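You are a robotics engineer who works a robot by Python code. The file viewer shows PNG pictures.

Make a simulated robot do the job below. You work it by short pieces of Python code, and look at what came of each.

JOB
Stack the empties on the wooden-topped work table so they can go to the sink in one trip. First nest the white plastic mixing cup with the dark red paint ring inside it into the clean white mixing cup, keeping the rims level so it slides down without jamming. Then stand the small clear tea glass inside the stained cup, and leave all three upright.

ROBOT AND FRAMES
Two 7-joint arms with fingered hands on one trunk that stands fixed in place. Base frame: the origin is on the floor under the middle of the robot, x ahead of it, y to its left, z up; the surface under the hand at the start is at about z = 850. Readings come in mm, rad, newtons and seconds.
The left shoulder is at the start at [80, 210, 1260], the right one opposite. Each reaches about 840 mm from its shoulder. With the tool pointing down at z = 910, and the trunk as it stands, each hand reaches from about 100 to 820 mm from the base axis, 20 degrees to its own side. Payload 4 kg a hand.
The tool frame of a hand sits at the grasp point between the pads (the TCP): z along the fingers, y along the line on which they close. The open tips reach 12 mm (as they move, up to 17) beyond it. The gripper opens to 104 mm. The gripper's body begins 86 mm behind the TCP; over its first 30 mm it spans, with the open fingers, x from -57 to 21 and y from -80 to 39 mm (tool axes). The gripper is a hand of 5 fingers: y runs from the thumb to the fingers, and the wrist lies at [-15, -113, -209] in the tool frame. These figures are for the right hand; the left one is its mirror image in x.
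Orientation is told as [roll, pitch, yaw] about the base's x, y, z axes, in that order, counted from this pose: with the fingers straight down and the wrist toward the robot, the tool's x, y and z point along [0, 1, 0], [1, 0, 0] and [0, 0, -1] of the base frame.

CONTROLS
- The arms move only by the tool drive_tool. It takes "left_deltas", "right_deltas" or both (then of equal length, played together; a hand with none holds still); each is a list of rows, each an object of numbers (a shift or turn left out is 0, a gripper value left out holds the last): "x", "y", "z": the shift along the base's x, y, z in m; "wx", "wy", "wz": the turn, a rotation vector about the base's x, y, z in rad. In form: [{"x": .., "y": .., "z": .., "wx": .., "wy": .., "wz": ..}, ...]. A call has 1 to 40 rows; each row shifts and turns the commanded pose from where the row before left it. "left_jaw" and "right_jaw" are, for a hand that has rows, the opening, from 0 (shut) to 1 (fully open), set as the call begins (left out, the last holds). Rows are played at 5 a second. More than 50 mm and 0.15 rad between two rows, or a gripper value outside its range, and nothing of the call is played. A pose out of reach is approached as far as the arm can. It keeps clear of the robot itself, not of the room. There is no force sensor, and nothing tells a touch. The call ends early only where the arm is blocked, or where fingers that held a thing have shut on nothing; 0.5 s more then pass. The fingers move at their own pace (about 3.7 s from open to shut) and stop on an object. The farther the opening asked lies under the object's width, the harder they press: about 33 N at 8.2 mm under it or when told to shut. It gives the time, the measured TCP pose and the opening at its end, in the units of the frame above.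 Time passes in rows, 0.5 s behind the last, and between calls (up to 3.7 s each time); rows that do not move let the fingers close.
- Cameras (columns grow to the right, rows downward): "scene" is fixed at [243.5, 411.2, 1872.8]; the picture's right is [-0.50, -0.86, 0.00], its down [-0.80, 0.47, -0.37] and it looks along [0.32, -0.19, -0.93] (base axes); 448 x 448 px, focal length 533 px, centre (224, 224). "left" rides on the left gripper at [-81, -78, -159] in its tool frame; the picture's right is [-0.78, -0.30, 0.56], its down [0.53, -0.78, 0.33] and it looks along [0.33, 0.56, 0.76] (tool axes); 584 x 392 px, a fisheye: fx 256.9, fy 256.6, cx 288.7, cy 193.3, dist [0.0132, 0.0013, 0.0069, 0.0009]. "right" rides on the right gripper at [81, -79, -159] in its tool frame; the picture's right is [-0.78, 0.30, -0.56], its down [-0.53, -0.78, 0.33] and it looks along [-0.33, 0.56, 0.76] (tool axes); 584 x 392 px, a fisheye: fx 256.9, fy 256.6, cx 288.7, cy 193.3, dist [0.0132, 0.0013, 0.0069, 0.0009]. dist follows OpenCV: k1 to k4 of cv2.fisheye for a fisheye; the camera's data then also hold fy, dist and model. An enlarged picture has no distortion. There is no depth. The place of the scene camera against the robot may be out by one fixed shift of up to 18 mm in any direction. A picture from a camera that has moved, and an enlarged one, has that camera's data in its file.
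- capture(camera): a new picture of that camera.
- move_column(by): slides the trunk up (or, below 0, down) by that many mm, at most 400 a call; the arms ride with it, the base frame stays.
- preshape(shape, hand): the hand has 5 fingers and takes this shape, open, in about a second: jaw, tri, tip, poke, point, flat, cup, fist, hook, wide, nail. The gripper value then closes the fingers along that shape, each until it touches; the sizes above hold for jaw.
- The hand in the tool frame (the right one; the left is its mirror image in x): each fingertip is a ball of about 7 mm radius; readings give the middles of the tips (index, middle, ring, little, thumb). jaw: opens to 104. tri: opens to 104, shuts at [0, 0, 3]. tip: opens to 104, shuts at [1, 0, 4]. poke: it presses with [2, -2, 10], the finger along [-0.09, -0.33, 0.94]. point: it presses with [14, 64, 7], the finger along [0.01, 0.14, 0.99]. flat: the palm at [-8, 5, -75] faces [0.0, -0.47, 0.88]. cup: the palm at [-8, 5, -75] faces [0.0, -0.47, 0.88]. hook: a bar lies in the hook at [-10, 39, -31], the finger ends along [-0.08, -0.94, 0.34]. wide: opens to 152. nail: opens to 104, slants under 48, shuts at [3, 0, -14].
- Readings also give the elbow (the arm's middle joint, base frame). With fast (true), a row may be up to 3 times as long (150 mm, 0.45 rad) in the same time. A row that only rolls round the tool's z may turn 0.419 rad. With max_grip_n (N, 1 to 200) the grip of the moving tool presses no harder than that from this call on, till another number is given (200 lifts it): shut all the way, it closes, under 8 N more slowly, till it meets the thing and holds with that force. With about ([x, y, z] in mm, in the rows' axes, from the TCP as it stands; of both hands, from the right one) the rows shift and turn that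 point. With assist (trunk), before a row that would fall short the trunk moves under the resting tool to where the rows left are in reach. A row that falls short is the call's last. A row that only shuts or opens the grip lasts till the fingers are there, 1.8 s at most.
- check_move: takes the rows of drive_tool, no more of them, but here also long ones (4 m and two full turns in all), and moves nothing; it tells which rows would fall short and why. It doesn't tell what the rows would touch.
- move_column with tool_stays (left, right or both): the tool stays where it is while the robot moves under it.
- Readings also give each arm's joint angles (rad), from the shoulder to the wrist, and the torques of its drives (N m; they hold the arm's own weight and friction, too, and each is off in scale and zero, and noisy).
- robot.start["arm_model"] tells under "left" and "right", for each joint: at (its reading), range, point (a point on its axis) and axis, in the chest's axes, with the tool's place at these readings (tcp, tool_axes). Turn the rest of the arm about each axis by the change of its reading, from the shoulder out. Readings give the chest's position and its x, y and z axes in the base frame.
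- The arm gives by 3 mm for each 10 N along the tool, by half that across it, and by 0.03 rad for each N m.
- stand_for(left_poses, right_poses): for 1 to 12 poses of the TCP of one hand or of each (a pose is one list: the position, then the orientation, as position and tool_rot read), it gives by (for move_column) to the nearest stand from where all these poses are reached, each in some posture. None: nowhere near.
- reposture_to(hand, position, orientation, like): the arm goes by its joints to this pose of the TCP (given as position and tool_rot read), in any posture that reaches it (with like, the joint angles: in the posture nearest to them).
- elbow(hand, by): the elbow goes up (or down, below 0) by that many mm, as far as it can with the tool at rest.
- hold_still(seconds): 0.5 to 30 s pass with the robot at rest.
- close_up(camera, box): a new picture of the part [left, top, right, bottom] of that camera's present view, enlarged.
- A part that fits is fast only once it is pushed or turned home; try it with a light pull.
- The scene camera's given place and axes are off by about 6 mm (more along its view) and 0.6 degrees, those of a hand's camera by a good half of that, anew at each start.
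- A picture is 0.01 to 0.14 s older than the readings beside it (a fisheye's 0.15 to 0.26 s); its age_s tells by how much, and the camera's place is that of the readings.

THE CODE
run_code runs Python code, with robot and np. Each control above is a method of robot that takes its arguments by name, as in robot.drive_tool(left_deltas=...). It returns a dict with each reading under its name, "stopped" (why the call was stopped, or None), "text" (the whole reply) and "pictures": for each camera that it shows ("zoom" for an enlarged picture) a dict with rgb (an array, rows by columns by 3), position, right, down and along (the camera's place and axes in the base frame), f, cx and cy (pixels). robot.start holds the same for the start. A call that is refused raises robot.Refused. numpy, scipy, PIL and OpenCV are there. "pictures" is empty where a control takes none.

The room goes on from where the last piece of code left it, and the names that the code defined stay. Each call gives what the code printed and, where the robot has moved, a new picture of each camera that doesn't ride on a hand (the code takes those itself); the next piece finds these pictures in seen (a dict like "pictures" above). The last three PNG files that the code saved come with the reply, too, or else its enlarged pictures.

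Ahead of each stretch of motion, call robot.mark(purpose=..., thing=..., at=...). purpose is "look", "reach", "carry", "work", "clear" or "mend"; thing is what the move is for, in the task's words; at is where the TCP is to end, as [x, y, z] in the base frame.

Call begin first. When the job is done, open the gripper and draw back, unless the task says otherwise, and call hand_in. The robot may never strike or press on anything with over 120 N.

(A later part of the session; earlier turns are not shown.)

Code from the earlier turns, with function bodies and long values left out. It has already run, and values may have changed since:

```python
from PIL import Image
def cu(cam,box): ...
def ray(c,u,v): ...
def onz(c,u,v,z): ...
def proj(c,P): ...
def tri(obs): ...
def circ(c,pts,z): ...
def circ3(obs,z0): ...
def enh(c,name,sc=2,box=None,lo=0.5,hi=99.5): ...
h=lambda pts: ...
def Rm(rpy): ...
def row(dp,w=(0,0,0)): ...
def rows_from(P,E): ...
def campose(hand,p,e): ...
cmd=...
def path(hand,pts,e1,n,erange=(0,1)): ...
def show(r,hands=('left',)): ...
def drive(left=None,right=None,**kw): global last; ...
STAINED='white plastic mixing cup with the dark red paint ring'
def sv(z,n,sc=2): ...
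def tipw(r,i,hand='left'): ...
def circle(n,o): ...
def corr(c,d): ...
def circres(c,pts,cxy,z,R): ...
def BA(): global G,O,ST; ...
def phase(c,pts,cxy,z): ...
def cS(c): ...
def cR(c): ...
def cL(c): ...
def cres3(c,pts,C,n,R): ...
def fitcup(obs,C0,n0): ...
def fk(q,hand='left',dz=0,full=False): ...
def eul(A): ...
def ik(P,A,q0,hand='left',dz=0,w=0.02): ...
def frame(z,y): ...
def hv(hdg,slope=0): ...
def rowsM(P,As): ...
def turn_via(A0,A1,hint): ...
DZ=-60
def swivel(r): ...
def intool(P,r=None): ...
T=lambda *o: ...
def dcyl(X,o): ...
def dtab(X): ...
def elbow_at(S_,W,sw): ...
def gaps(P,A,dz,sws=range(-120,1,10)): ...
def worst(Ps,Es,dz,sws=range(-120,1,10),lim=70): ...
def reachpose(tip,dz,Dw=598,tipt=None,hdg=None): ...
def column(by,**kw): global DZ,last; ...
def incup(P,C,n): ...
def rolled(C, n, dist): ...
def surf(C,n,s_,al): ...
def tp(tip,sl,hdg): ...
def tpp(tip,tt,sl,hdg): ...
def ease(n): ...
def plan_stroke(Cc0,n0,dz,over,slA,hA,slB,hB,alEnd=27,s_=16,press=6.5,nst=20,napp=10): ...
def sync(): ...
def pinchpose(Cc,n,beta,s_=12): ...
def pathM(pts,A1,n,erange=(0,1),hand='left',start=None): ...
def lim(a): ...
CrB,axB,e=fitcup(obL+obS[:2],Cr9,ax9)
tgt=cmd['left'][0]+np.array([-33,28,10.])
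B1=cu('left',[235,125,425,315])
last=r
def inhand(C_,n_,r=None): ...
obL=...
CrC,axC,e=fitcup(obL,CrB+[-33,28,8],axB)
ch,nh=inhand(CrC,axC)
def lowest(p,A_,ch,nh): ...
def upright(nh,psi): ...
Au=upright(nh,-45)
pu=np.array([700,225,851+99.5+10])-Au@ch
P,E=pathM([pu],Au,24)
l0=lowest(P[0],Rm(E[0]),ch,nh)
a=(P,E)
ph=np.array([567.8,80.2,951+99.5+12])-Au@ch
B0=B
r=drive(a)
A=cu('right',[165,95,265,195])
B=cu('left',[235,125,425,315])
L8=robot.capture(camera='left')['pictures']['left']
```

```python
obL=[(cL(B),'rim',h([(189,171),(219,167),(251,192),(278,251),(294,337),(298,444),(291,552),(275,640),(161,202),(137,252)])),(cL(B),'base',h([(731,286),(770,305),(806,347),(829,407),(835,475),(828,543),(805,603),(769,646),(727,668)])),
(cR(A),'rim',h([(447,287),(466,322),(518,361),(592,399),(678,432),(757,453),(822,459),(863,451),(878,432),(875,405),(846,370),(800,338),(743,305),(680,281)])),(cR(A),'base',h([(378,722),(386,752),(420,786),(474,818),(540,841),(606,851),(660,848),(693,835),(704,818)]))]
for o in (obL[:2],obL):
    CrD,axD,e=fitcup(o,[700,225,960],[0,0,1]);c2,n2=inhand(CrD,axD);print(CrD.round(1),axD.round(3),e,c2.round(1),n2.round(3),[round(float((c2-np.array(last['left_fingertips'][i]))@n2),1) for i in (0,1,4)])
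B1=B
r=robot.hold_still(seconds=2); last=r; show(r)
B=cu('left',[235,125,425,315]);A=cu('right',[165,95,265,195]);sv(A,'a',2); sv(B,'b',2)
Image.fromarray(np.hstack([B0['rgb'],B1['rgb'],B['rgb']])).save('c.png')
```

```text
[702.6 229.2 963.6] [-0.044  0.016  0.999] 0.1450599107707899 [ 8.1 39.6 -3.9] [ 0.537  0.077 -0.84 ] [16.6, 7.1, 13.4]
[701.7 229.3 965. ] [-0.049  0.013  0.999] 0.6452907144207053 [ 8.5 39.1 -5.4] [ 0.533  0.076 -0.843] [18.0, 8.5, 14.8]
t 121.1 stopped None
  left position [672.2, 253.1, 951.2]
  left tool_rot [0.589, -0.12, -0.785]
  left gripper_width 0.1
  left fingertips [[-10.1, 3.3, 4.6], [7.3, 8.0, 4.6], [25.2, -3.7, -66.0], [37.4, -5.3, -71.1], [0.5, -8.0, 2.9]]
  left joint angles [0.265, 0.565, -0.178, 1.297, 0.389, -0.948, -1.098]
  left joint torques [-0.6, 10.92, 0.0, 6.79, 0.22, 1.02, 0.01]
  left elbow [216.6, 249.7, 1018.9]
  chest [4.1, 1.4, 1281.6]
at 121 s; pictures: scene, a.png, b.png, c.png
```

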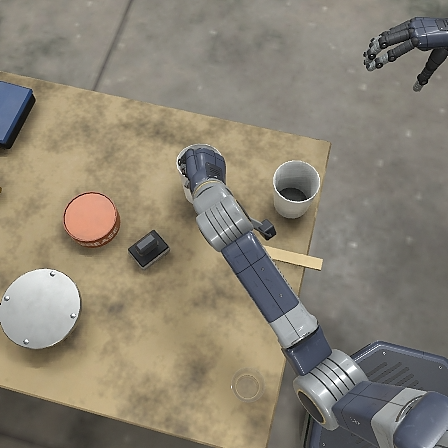

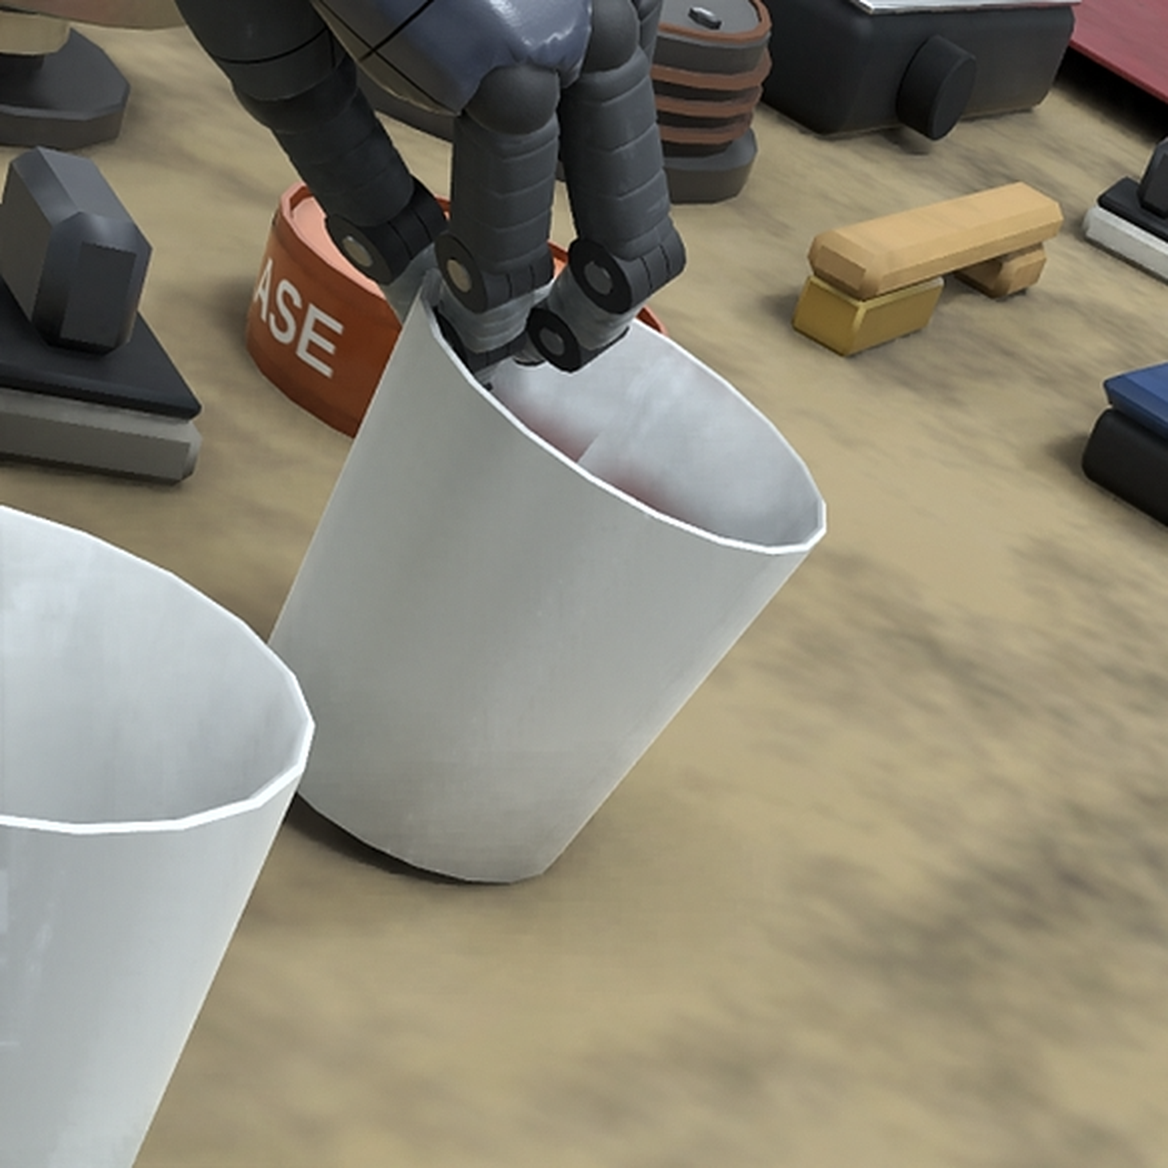

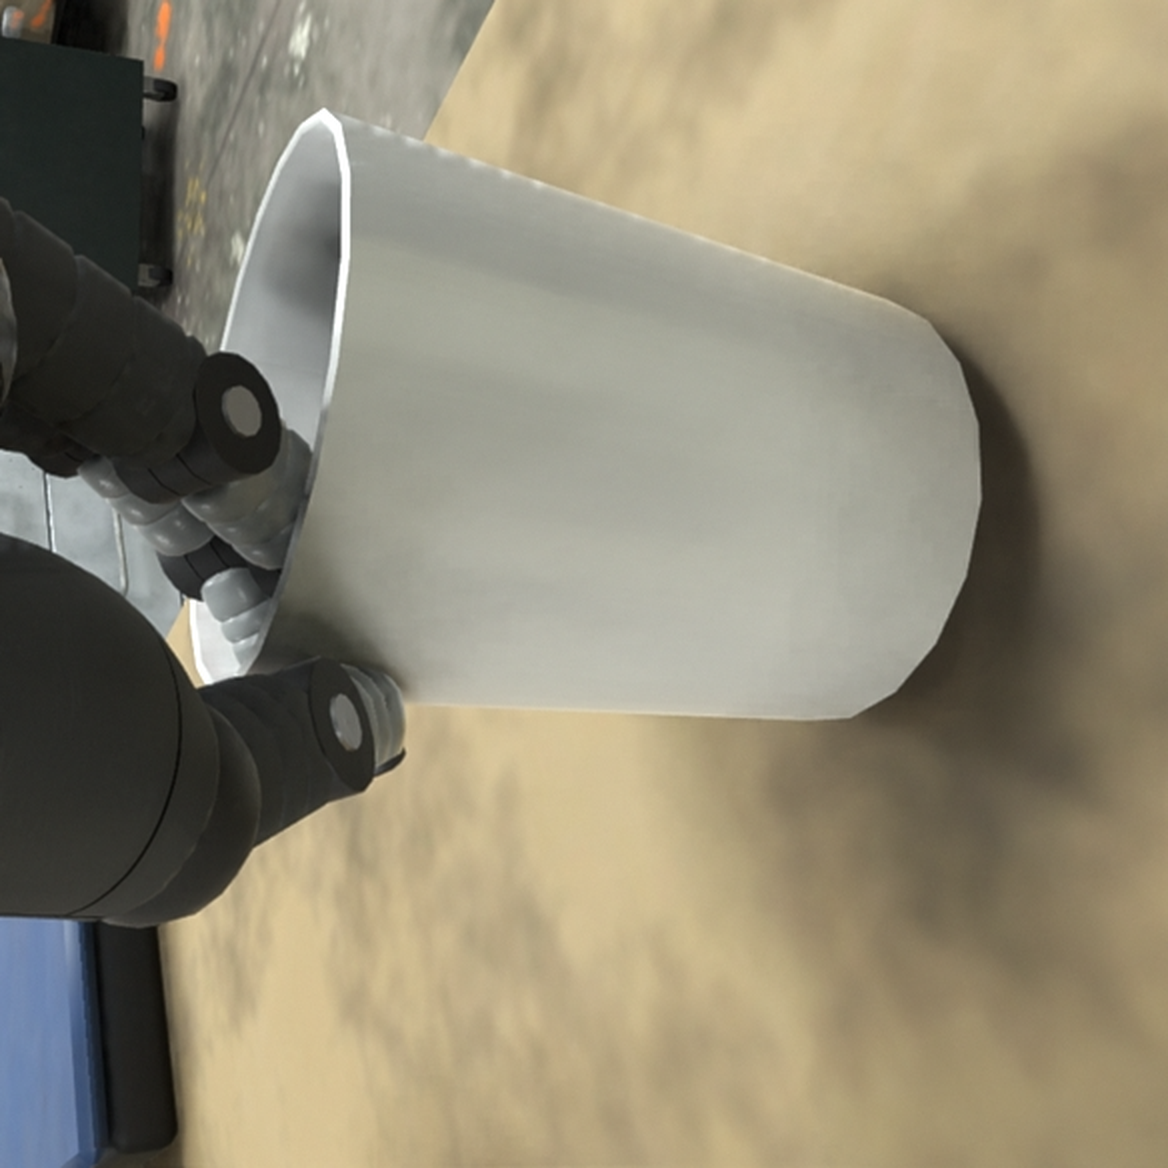

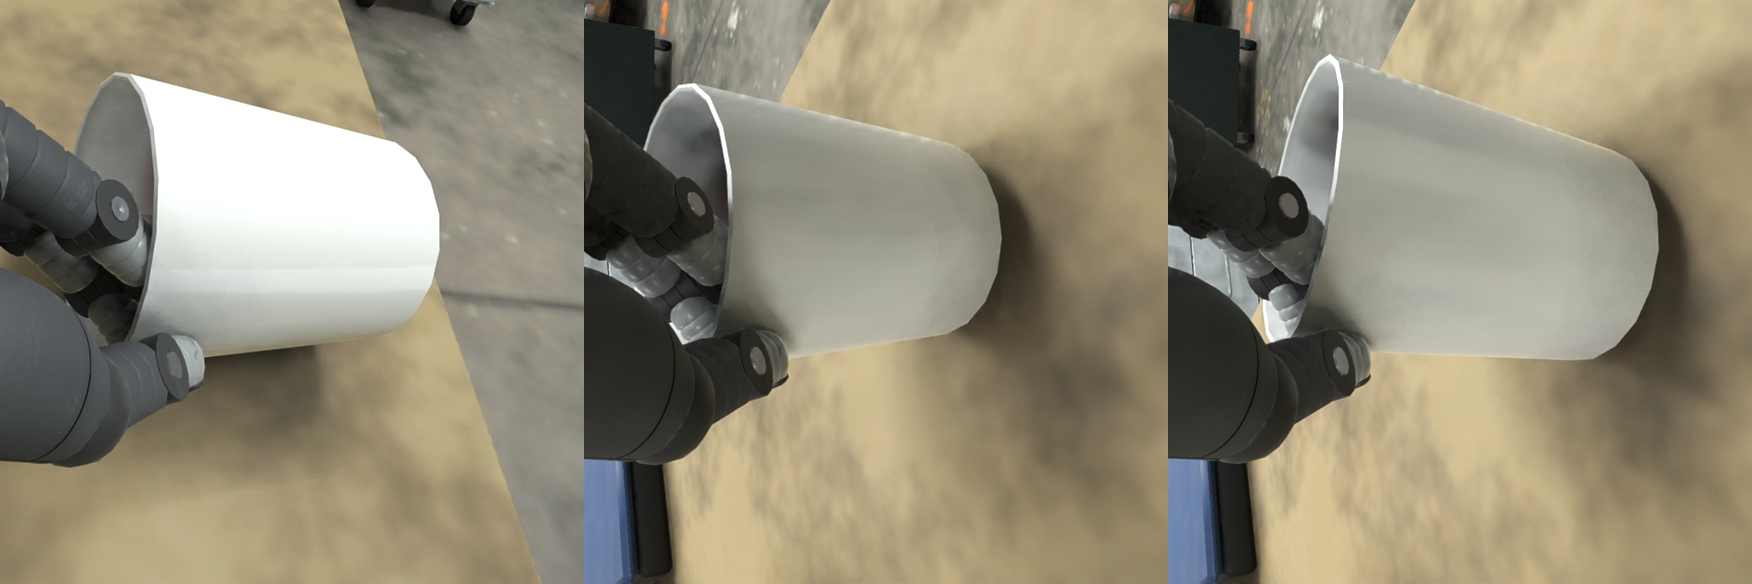

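```python
B2=B
B=cu('left',[235,125,425,315]);A=cu('right',[165,95,265,195]);sv(A,'a',2); sv(B,'b',2)
Image.fromarray(np.hstack([B1['rgb'],B2['rgb'],B['rgb']])).save('c.png')
```

```text
at 121 s; pictures: a.png, b.png, c.png
```

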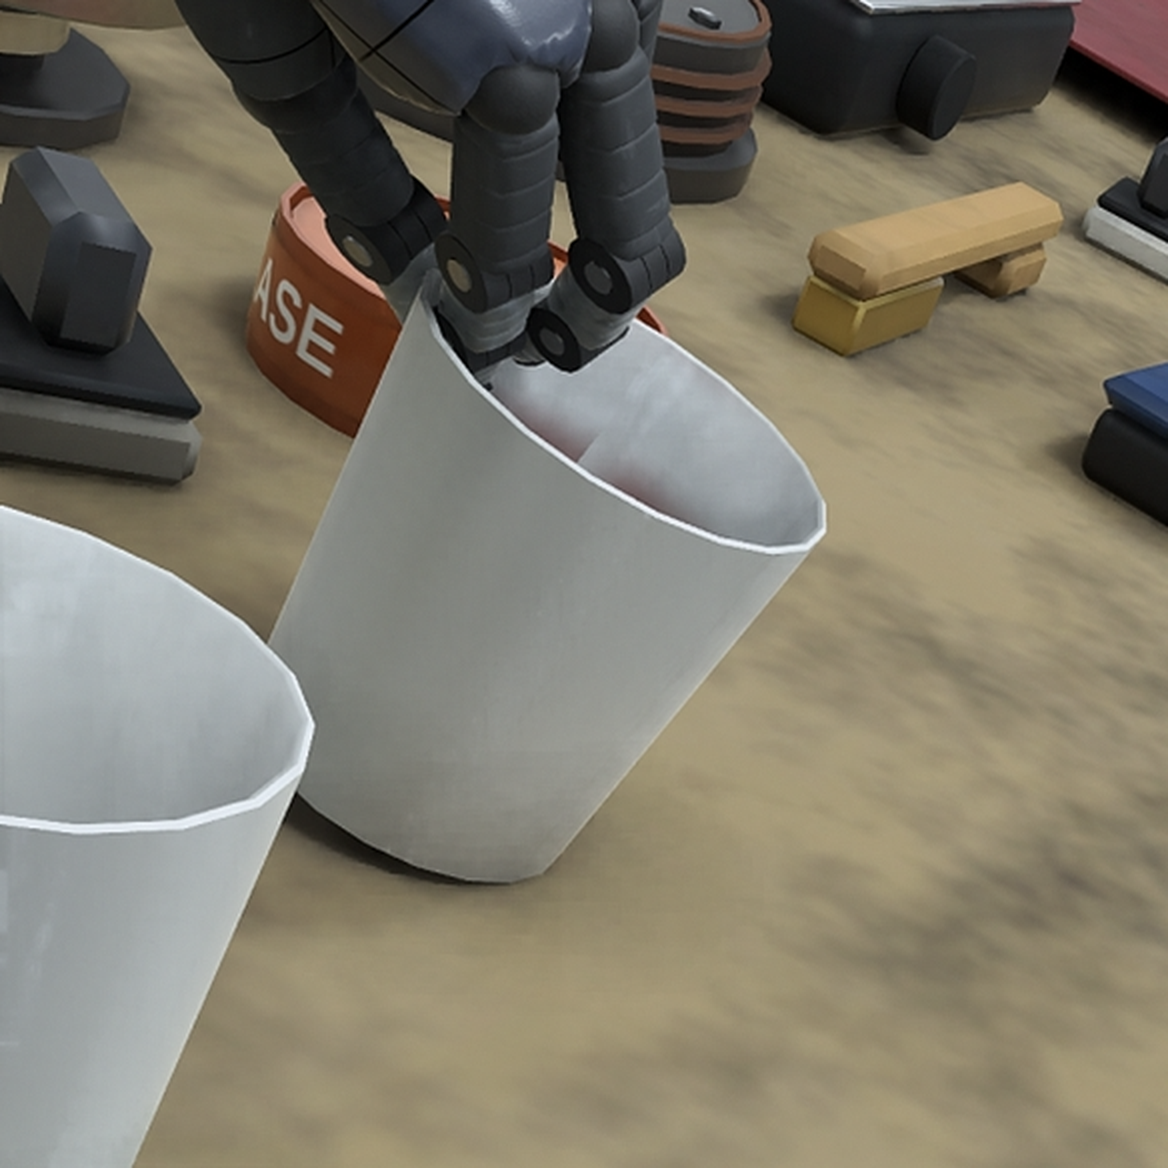

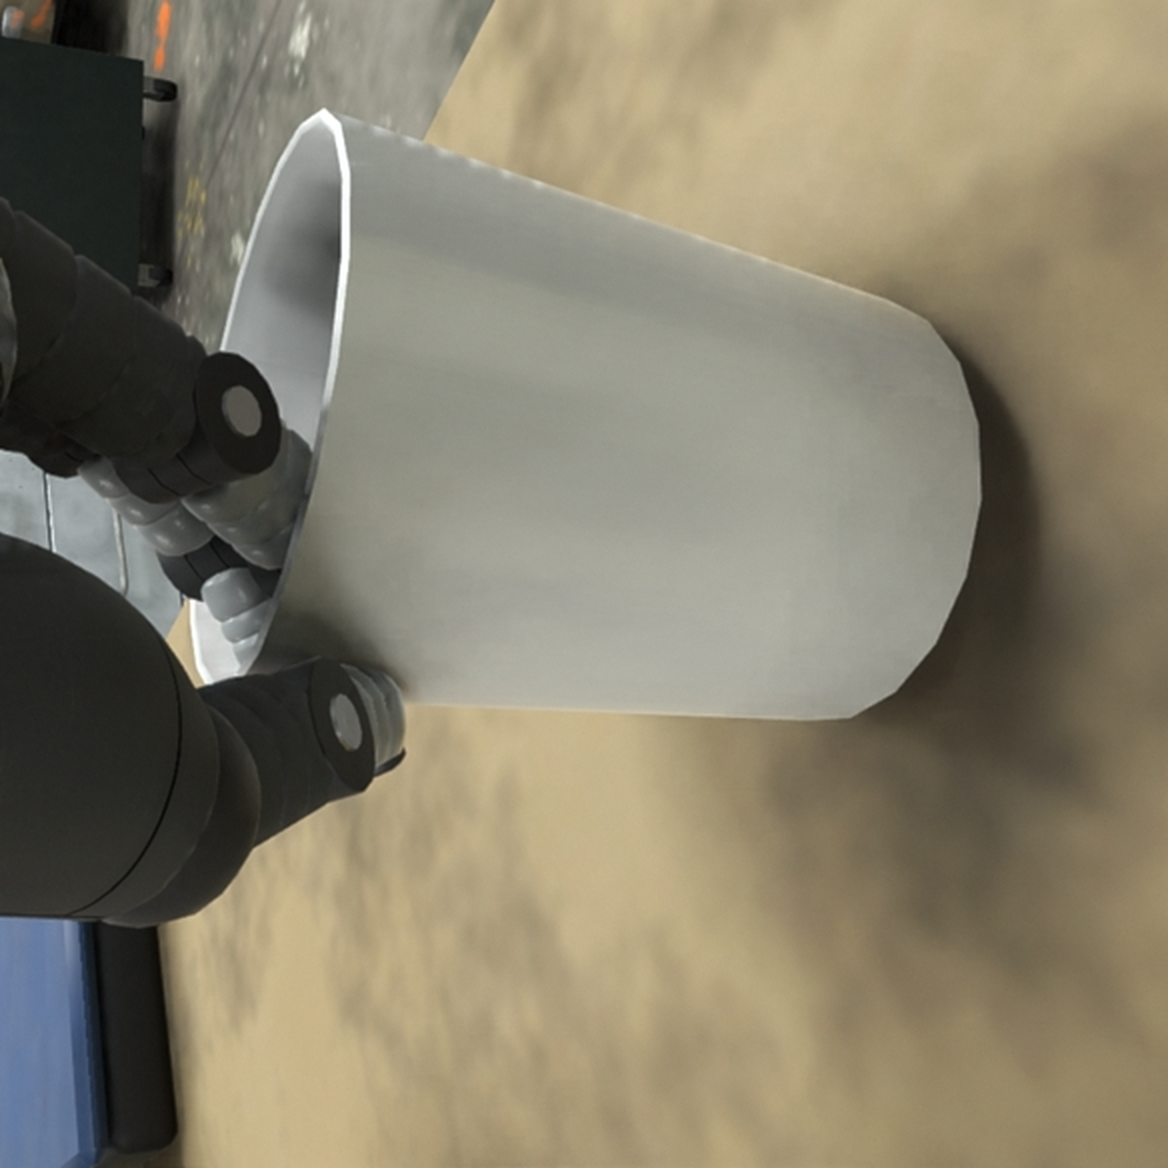

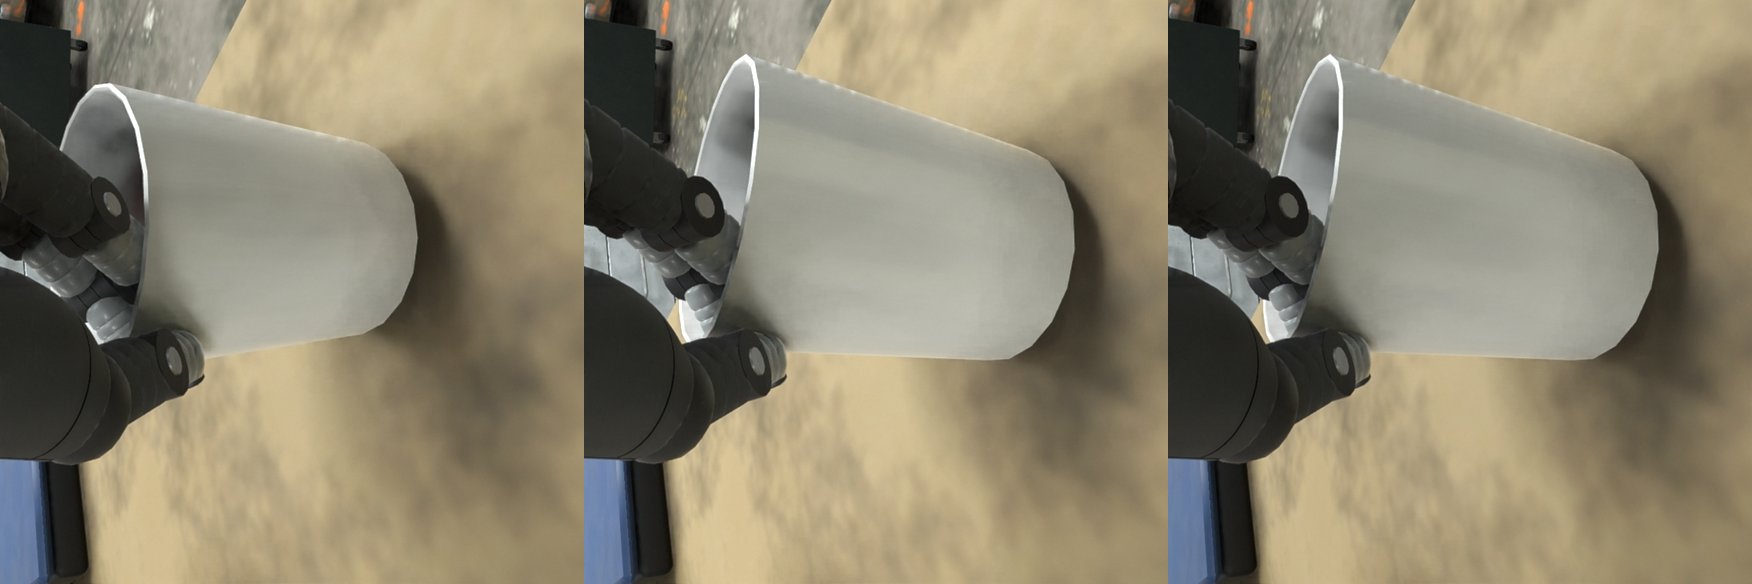

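```python
obL=[(cL(B),'rim',h([(324,108),(342,126),(351,177),(350,260),(341,365),(320,480),(293,580),(299,126),(273,175),(248,252)])),(cL(B),'base',h([(889,300),(928,321),(961,363),(979,425),(981,497),(968,573),(938,642),(896,693),(850,718)])),
(cR(A),'rim',h([(428,297),(440,338),(482,391),(548,450),(630,503),(712,541),(776,555),(812,551),(827,530),(823,498),(801,457),(760,411),(705,366),(645,325)])),(cR(A),'base',h([(302,796),(352,835),(412,865),(468,881),(513,883),(543,873)]))]
for o in (obL[:2],obL):
    CrD,axD,e=fitcup(o,[700,225,960],[0,0,1]);c2,n2=inhand(CrD,axD);print(CrD.round(1),axD.round(3),e,c2.round(1),n2.round(3),[round(float((c2-np.array(last['left_fingertips'][i]))@n2),1) for i in (0,1,4)],lowest(np.array(last['left_position']),Rm(last['left_tool_rot']),c2,n2))
ims=[B['rgb']]
r=robot.drive_tool(left_deltas=[{}],left_jaw=0.0,max_grip_n=10); last=r
print(r['t'],r['stopped'],r['left_gripper_width'],[r['left_fingertips'][i] for i in (0,1,4)]);B=cu('left',[235,125,425,315]);ims.append(B['rgb'])
for k in range(4):
    r=robot.hold_still(seconds=0.5); last=r
    print(r['t'],r['left_gripper_width'],[r['left_fingertips'][i] for i in (0,1,4)]);B=cu('left',[235,125,425,315]);ims.append(B['rgb'])
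Image.fromarray(np.vstack([np.hstack(ims[:3]),np.hstack(ims[3:])])).save('c.png')
A=cu('right',[165,95,265,195]);sv(A,'a',2); sv(B,'b',2)
```

```text
[ 518.2  245.9 1023. ] [-0.799  0.283  0.53 ] 0.7370243410265943 [ -48.2  -94.5 -132.9] [ 0.04  -0.697 -0.716] [165.1, 167.7, 155.6] 939.6417417802757
[695.6 219.4 954.8] [ 0.163 -0.092  0.982] 0.5350256438616472 [-6.8 40.5 -3. ] [ 0.572  0.297 -0.765] [18.8, 7.5, 14.8] 850.3346103458034
121.7 None 0.1 [[-7.8, 4.2, 3.5], [8.7, 7.9, 4.0], [0.6, -8.0, 3.3]]
122.2 0.1 [[-9.6, 4.0, 3.8], [9.0, 7.2, 4.3], [-0.3, -7.8, 3.5]]
122.7 0.1 [[-9.6, 4.0, 3.8], [9.0, 7.2, 4.3], [-0.3, -7.8, 3.5]]
123.2 0.1 [[-9.6, 4.0, 3.8], [9.0, 7.2, 4.3], [-0.3, -7.8, 3.5]]
123.7 0.1 [[-9.6, 4.0, 3.8], [9.0, 7.2, 4.3], [-0.3, -7.8, 3.5]]
at 124 s; pictures: scene, c.png, a.png, b.png
```

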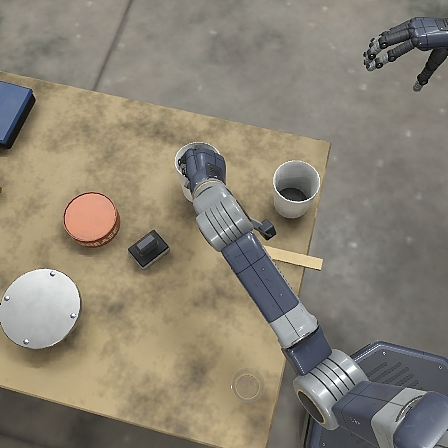

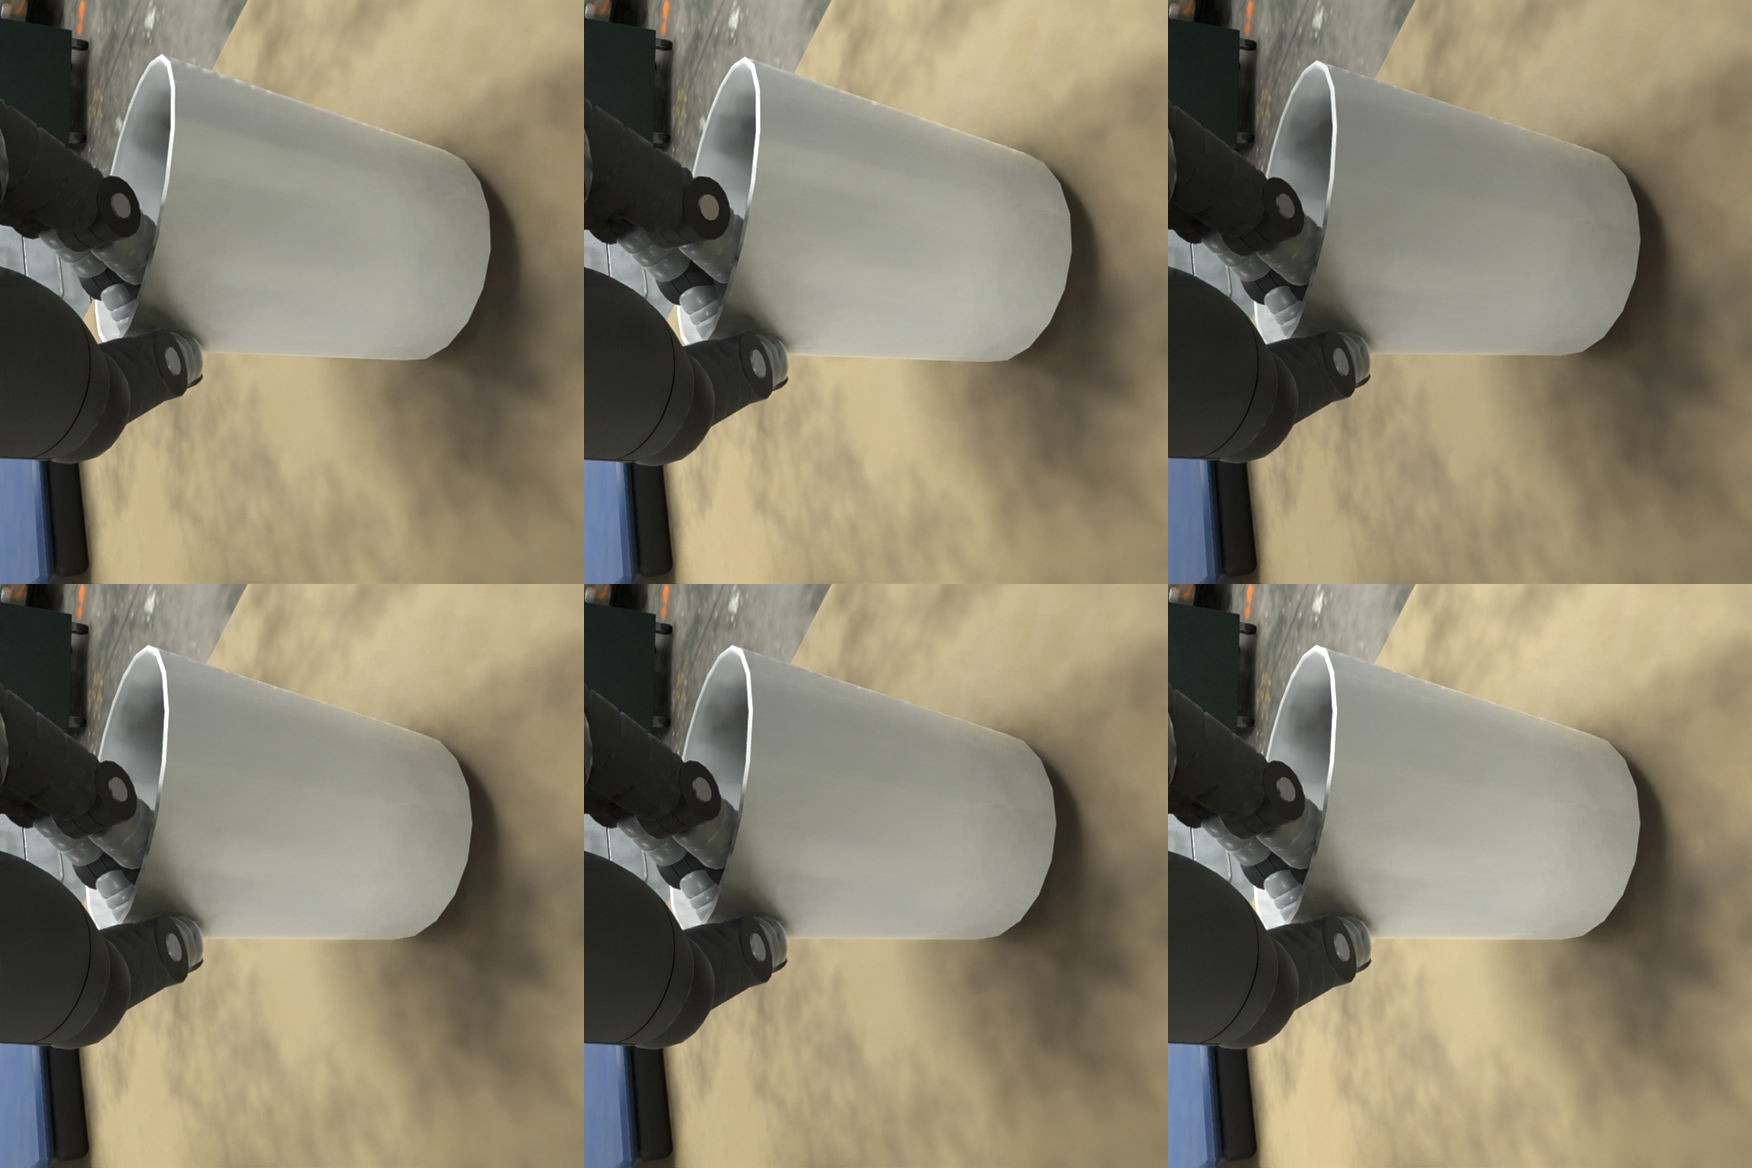

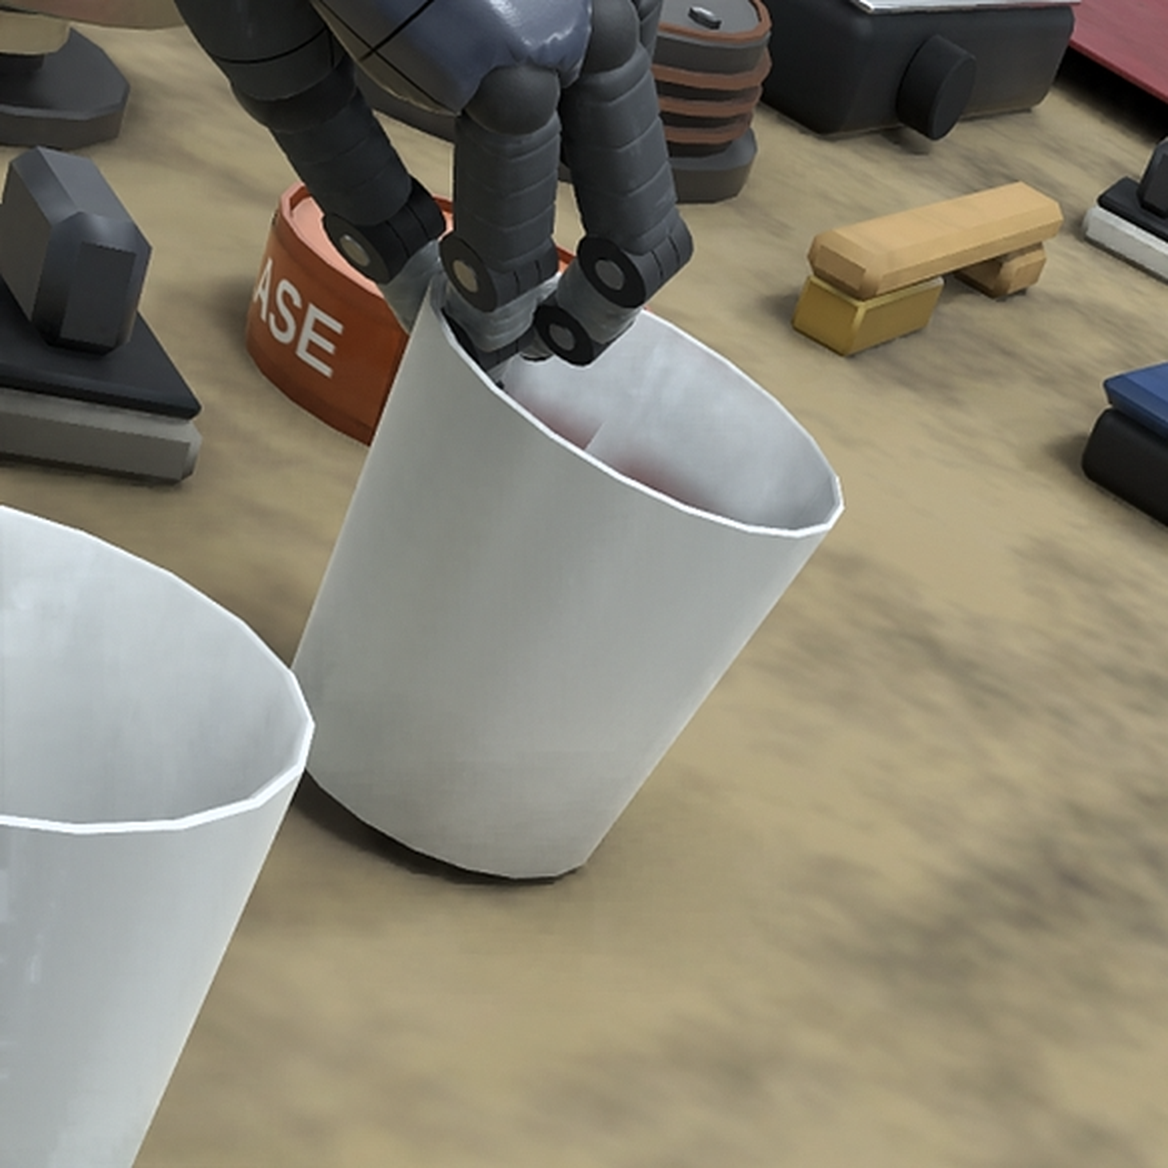

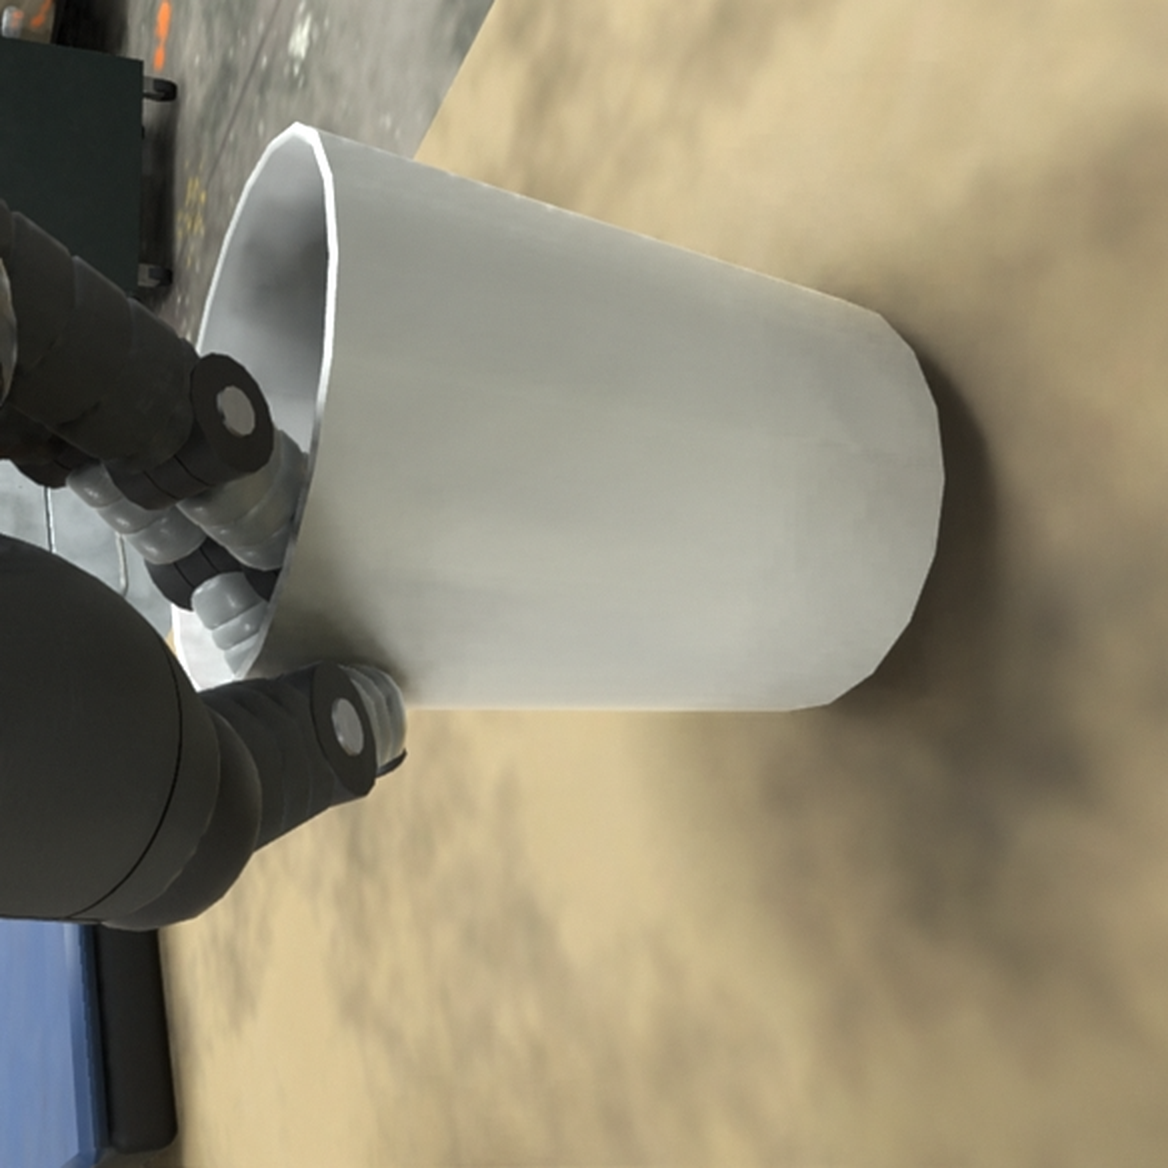

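```python
obL=[(cL(B),'rim',h([(296,122),(318,130),(333,175),(339,252),(333,352),(318,466),(295,570),(272,142),(247,193),(222,268)])),(cL(B),'base',h([(878,312),(914,349),(937,405),(945,477),(936,553),(911,620),(874,673),(830,704),(786,712)])),
(cR(A),'rim',h([(434,293),(448,333),(492,382),(560,438),(644,488),(725,523),(790,537),(828,532),(844,510),(840,478),(817,438),(773,396),(717,355),(658,318)])),(cR(A),'base',h([(322,790),(374,829),(436,859),(498,875),(550,877),(583,865)]))]
CrD,axD,e=fitcup(obL,CrD,axD)
for o in (obL,obL[:2]):
    CrD,axD,e=fitcup(o,CrD,axD);c2,n2=inhand(CrD,axD);print(CrD.round(1),axD.round(3),e,c2.round(1),n2.round(3),[round(float((c2-np.array(last['left_fingertips'][i]))@n2),1) for i in (0,1,4)],lowest(np.array(last['left_position']),Rm(last['left_tool_rot']),c2,n2))
ch,nh=c2,n2
Au=upright(nh,-45);pu=np.array([690,214,851+99.5+16])-Au@ch;print(pu,eul(Au))
if abs(np.linalg.norm(ch)-41)<4:
    robot.mark(purpose='carry',thing=STAINED,at=pu.round().tolist())
    B0=B;r=drive(pathM([pu],Au,6))
    B=cu('left',[235,125,425,315]);A=cu('right',[160,90,260,190]);sv(A,'a',2); sv(B,'b',2)
    Image.fromarray(np.hstack([B0['rgb'],B['rgb']])).save('c.png')
```

```text
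[698.1 221.6 956.7] [ 0.118 -0.073  0.99 ] 0.659843297985043 [-2.9 40.9 -2.8] [ 0.565  0.251 -0.786] [18.2, 7.3, 15.7] 853.166599515759
[698.7 221.1 955.5] [ 0.118 -0.075  0.99 ] 0.15448646409553327 [-3.6 41.5 -1.7] [ 0.565  0.252 -0.786] [17.2, 6.3, 14.7] 851.9315210613012
[664.24119729 245.27135589 956.7108106 ] [ 0.62295069 -0.25510551 -0.78539816]
t 125.2 stopped None
  left position [664.1, 245.0, 959.7]
  left tool_rot [0.623, -0.25, -0.782]
  left gripper_width 0.1
  left fingertips [[-7.8, 5.6, 5.0], [9.0, 7.2, 4.3], [25.2, -3.7, -66.0], [37.4, -5.3, -71.1], [-0.3, -7.8, 3.5]]
  left joint angles [0.278, 0.461, -0.161, 1.389, 0.475, -0.836, -1.141]
  left joint torques [-0.26, 10.03, -0.2, 7.09, 0.32, 1.11, -0.02]
  left elbow [189.9, 246.3, 1005.2]
  chest [4.0, 1.3, 1281.6]
at 125 s; pictures: scene, a.png, b.png, c.png
```

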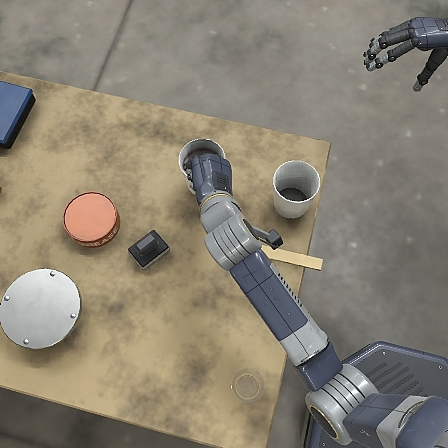

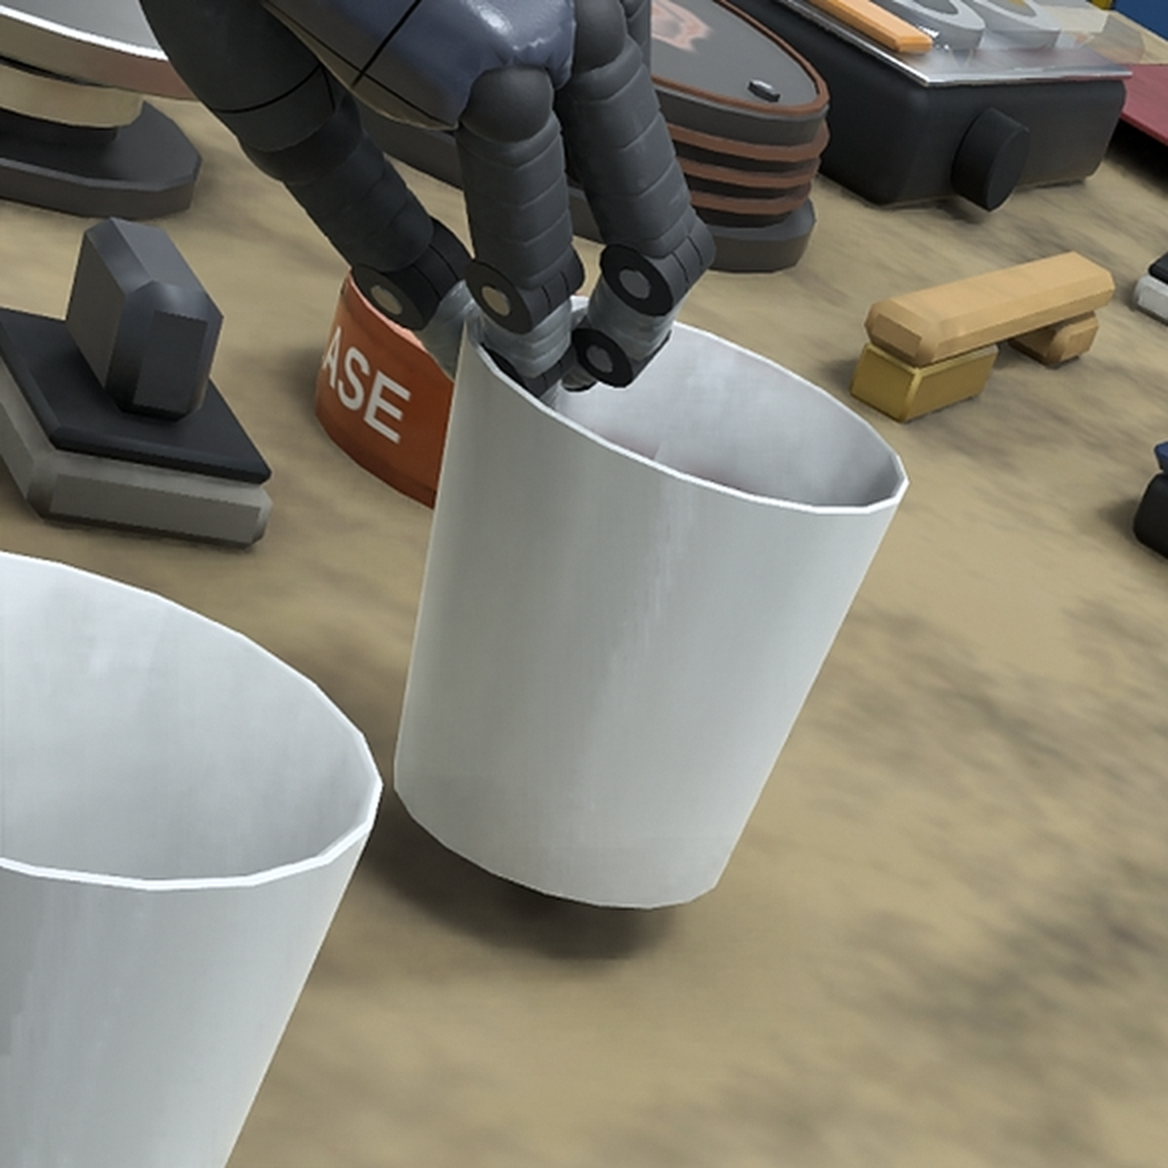

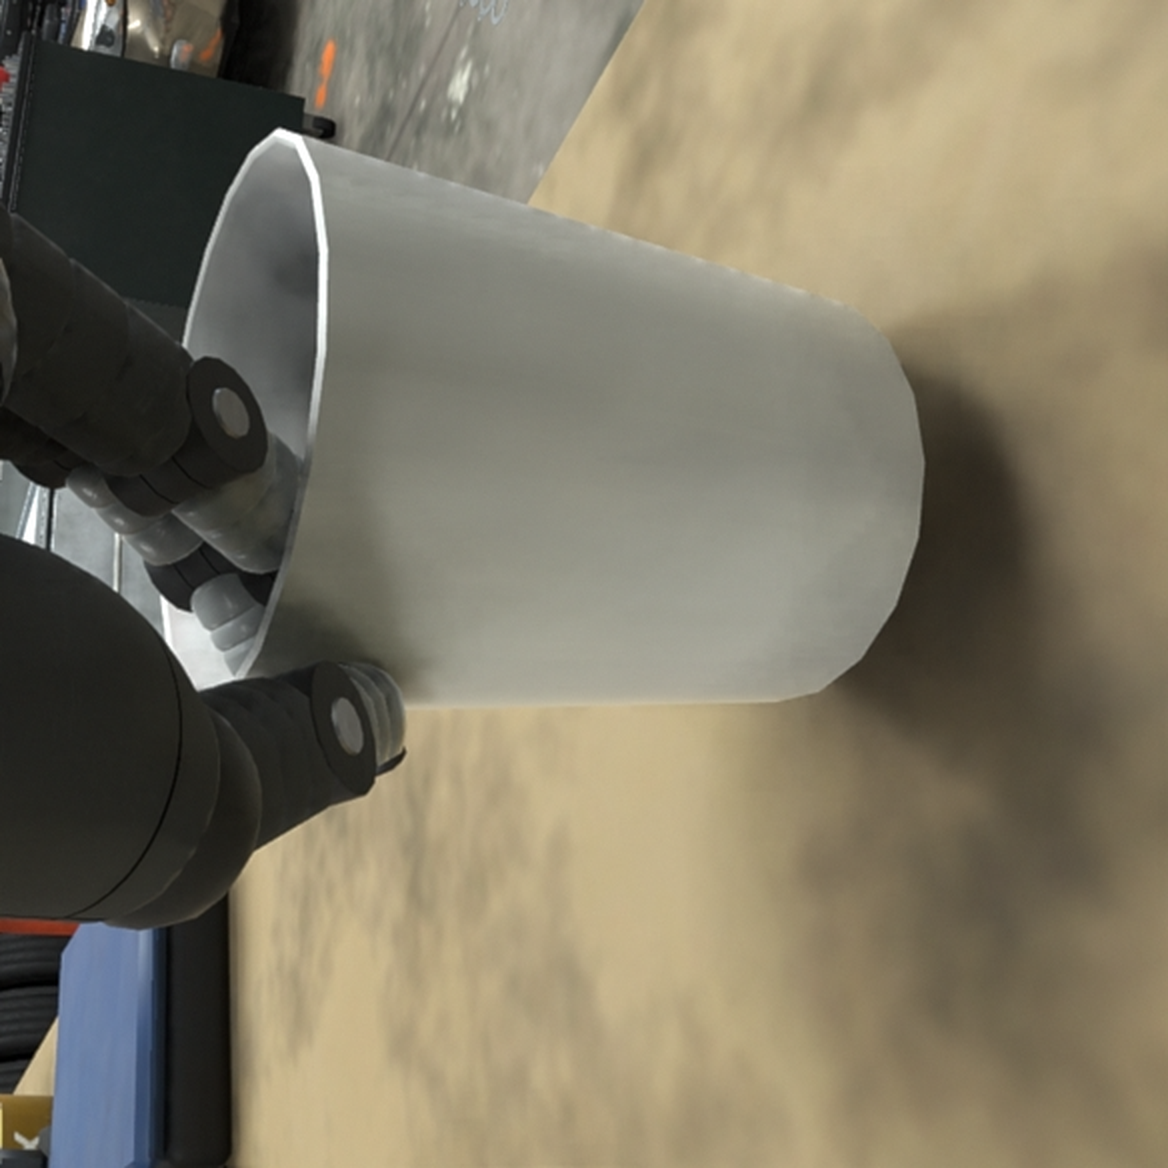

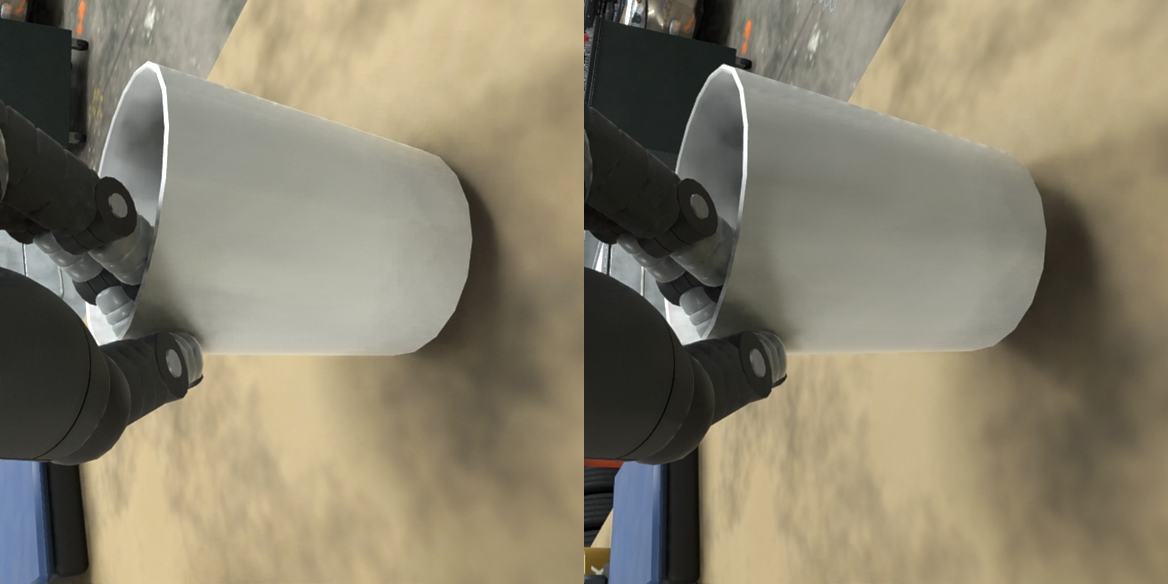

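```python
obL=[(cL(B),'rim',h([(279,128),(302,137),(320,178),(329,255),(326,355),(313,465),(293,570),(254,149),(229,197),(205,268)])),(cL(B),'base',h([(849,306),(887,338),(914,392),(925,463),(919,536),(897,605),(862,660),(821,692),(779,703)]))]
CrD,axD,e=fitcup(obL,[690,214,968],[0,0,1]);ch,nh=inhand(CrD,axD);print(CrD.round(1),axD.round(3),e,ch.round(1),nh.round(3),[round(float((ch-np.array(last['left_fingertips'][i]))@nh),1) for i in (0,1,4)])
CC=np.array([567.8,80.2,950.4])
Au=upright(nh,-55);ph=CC+[0,0,99.5+13]-Au@ch;p0=cmd['left'][0]
a=pathM([p0+[-8,-10,105],ph+[25,28,14],ph],Au,18)
cs_=[p+Rm(e)@(ch-99.5*nh) for p,e in zip(*a)];print([(round(float(np.hypot(*(c-CC)[:2]))-81),round(float(c[2]-CC[2]))) for c in cs_])
t=robot.check_move(left_deltas=rows_from(*a)+[row((0,0,-95))])['text'];print(t,worst(*a,DZ,range(-140,1,10)))
if t.startswith('every') and abs(np.linalg.norm(ch)-41)<4:
    robot.mark(purpose='carry',thing=STAINED,at=ph.round().tolist())
    B0=B;r=drive(a)
    B=cu('left',[235,95,485,345]);A=cu('right',[100,70,230,200]);sv(A,'a',2); sv(B,'b',2)
    Image.fromarray(np.hstack([B0['rgb'],cu('left',[235,125,425,315])['rgb']])).save('c.png')
```

```text
[691.6 217.5 969.1] [-0.025  0.009  1.   ] 0.13765837531582062 [-0.4 40.   0.3] [ 0.559  0.224 -0.798] [15.6, 5.2, 13.2]
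[(105, -84), (105, -82), (104, -76), (102, -67), (99, -55), (95, -40), (88, -24), (78, -7), (64, 9), (45, 20), (23, 24), (2, 25), (-18, 24), (-37, 23), (-52, 21), (-65, 18), (-74, 15), (-79, 14), (-81, 13)]
every row is in reach
left fingertips at the last pose, as now bent (base frame): [[545.0, 104.0, 953.0], [556.0, 111.0, 964.0], [519.0, 117.0, 1026.0], [522.0, 124.0, 1037.0], [541.0, 119.0, 956.0]] {'elbow-glass': (51, 9), 'arm-glass': (62, 0)}
t 129.1 stopped None
  left position [543.4, 110.2, 1056.2]
  left tool_rot [0.62, -0.228, -0.96]
  left gripper_width 0.1
  left fingertips [[-8.4, 5.3, 4.4], [9.0, 7.2, 4.3], [25.2, -3.7, -66.0], [37.4, -5.3, -71.1], [-0.3, -7.8, 3.5]]
  left joint angles [0.087, 0.335, -0.251, 1.977, 0.265, -1.258, -0.845]
  left joint torques [-0.67, 7.33, -0.07, 5.96, 0.04, 1.03, 0.05]
  left elbow [161.6, 219.8, 991.4]
  chest [3.7, -0.9, 1281.0]
at 129 s; pictures: scene, a.png, b.png, c.png
```

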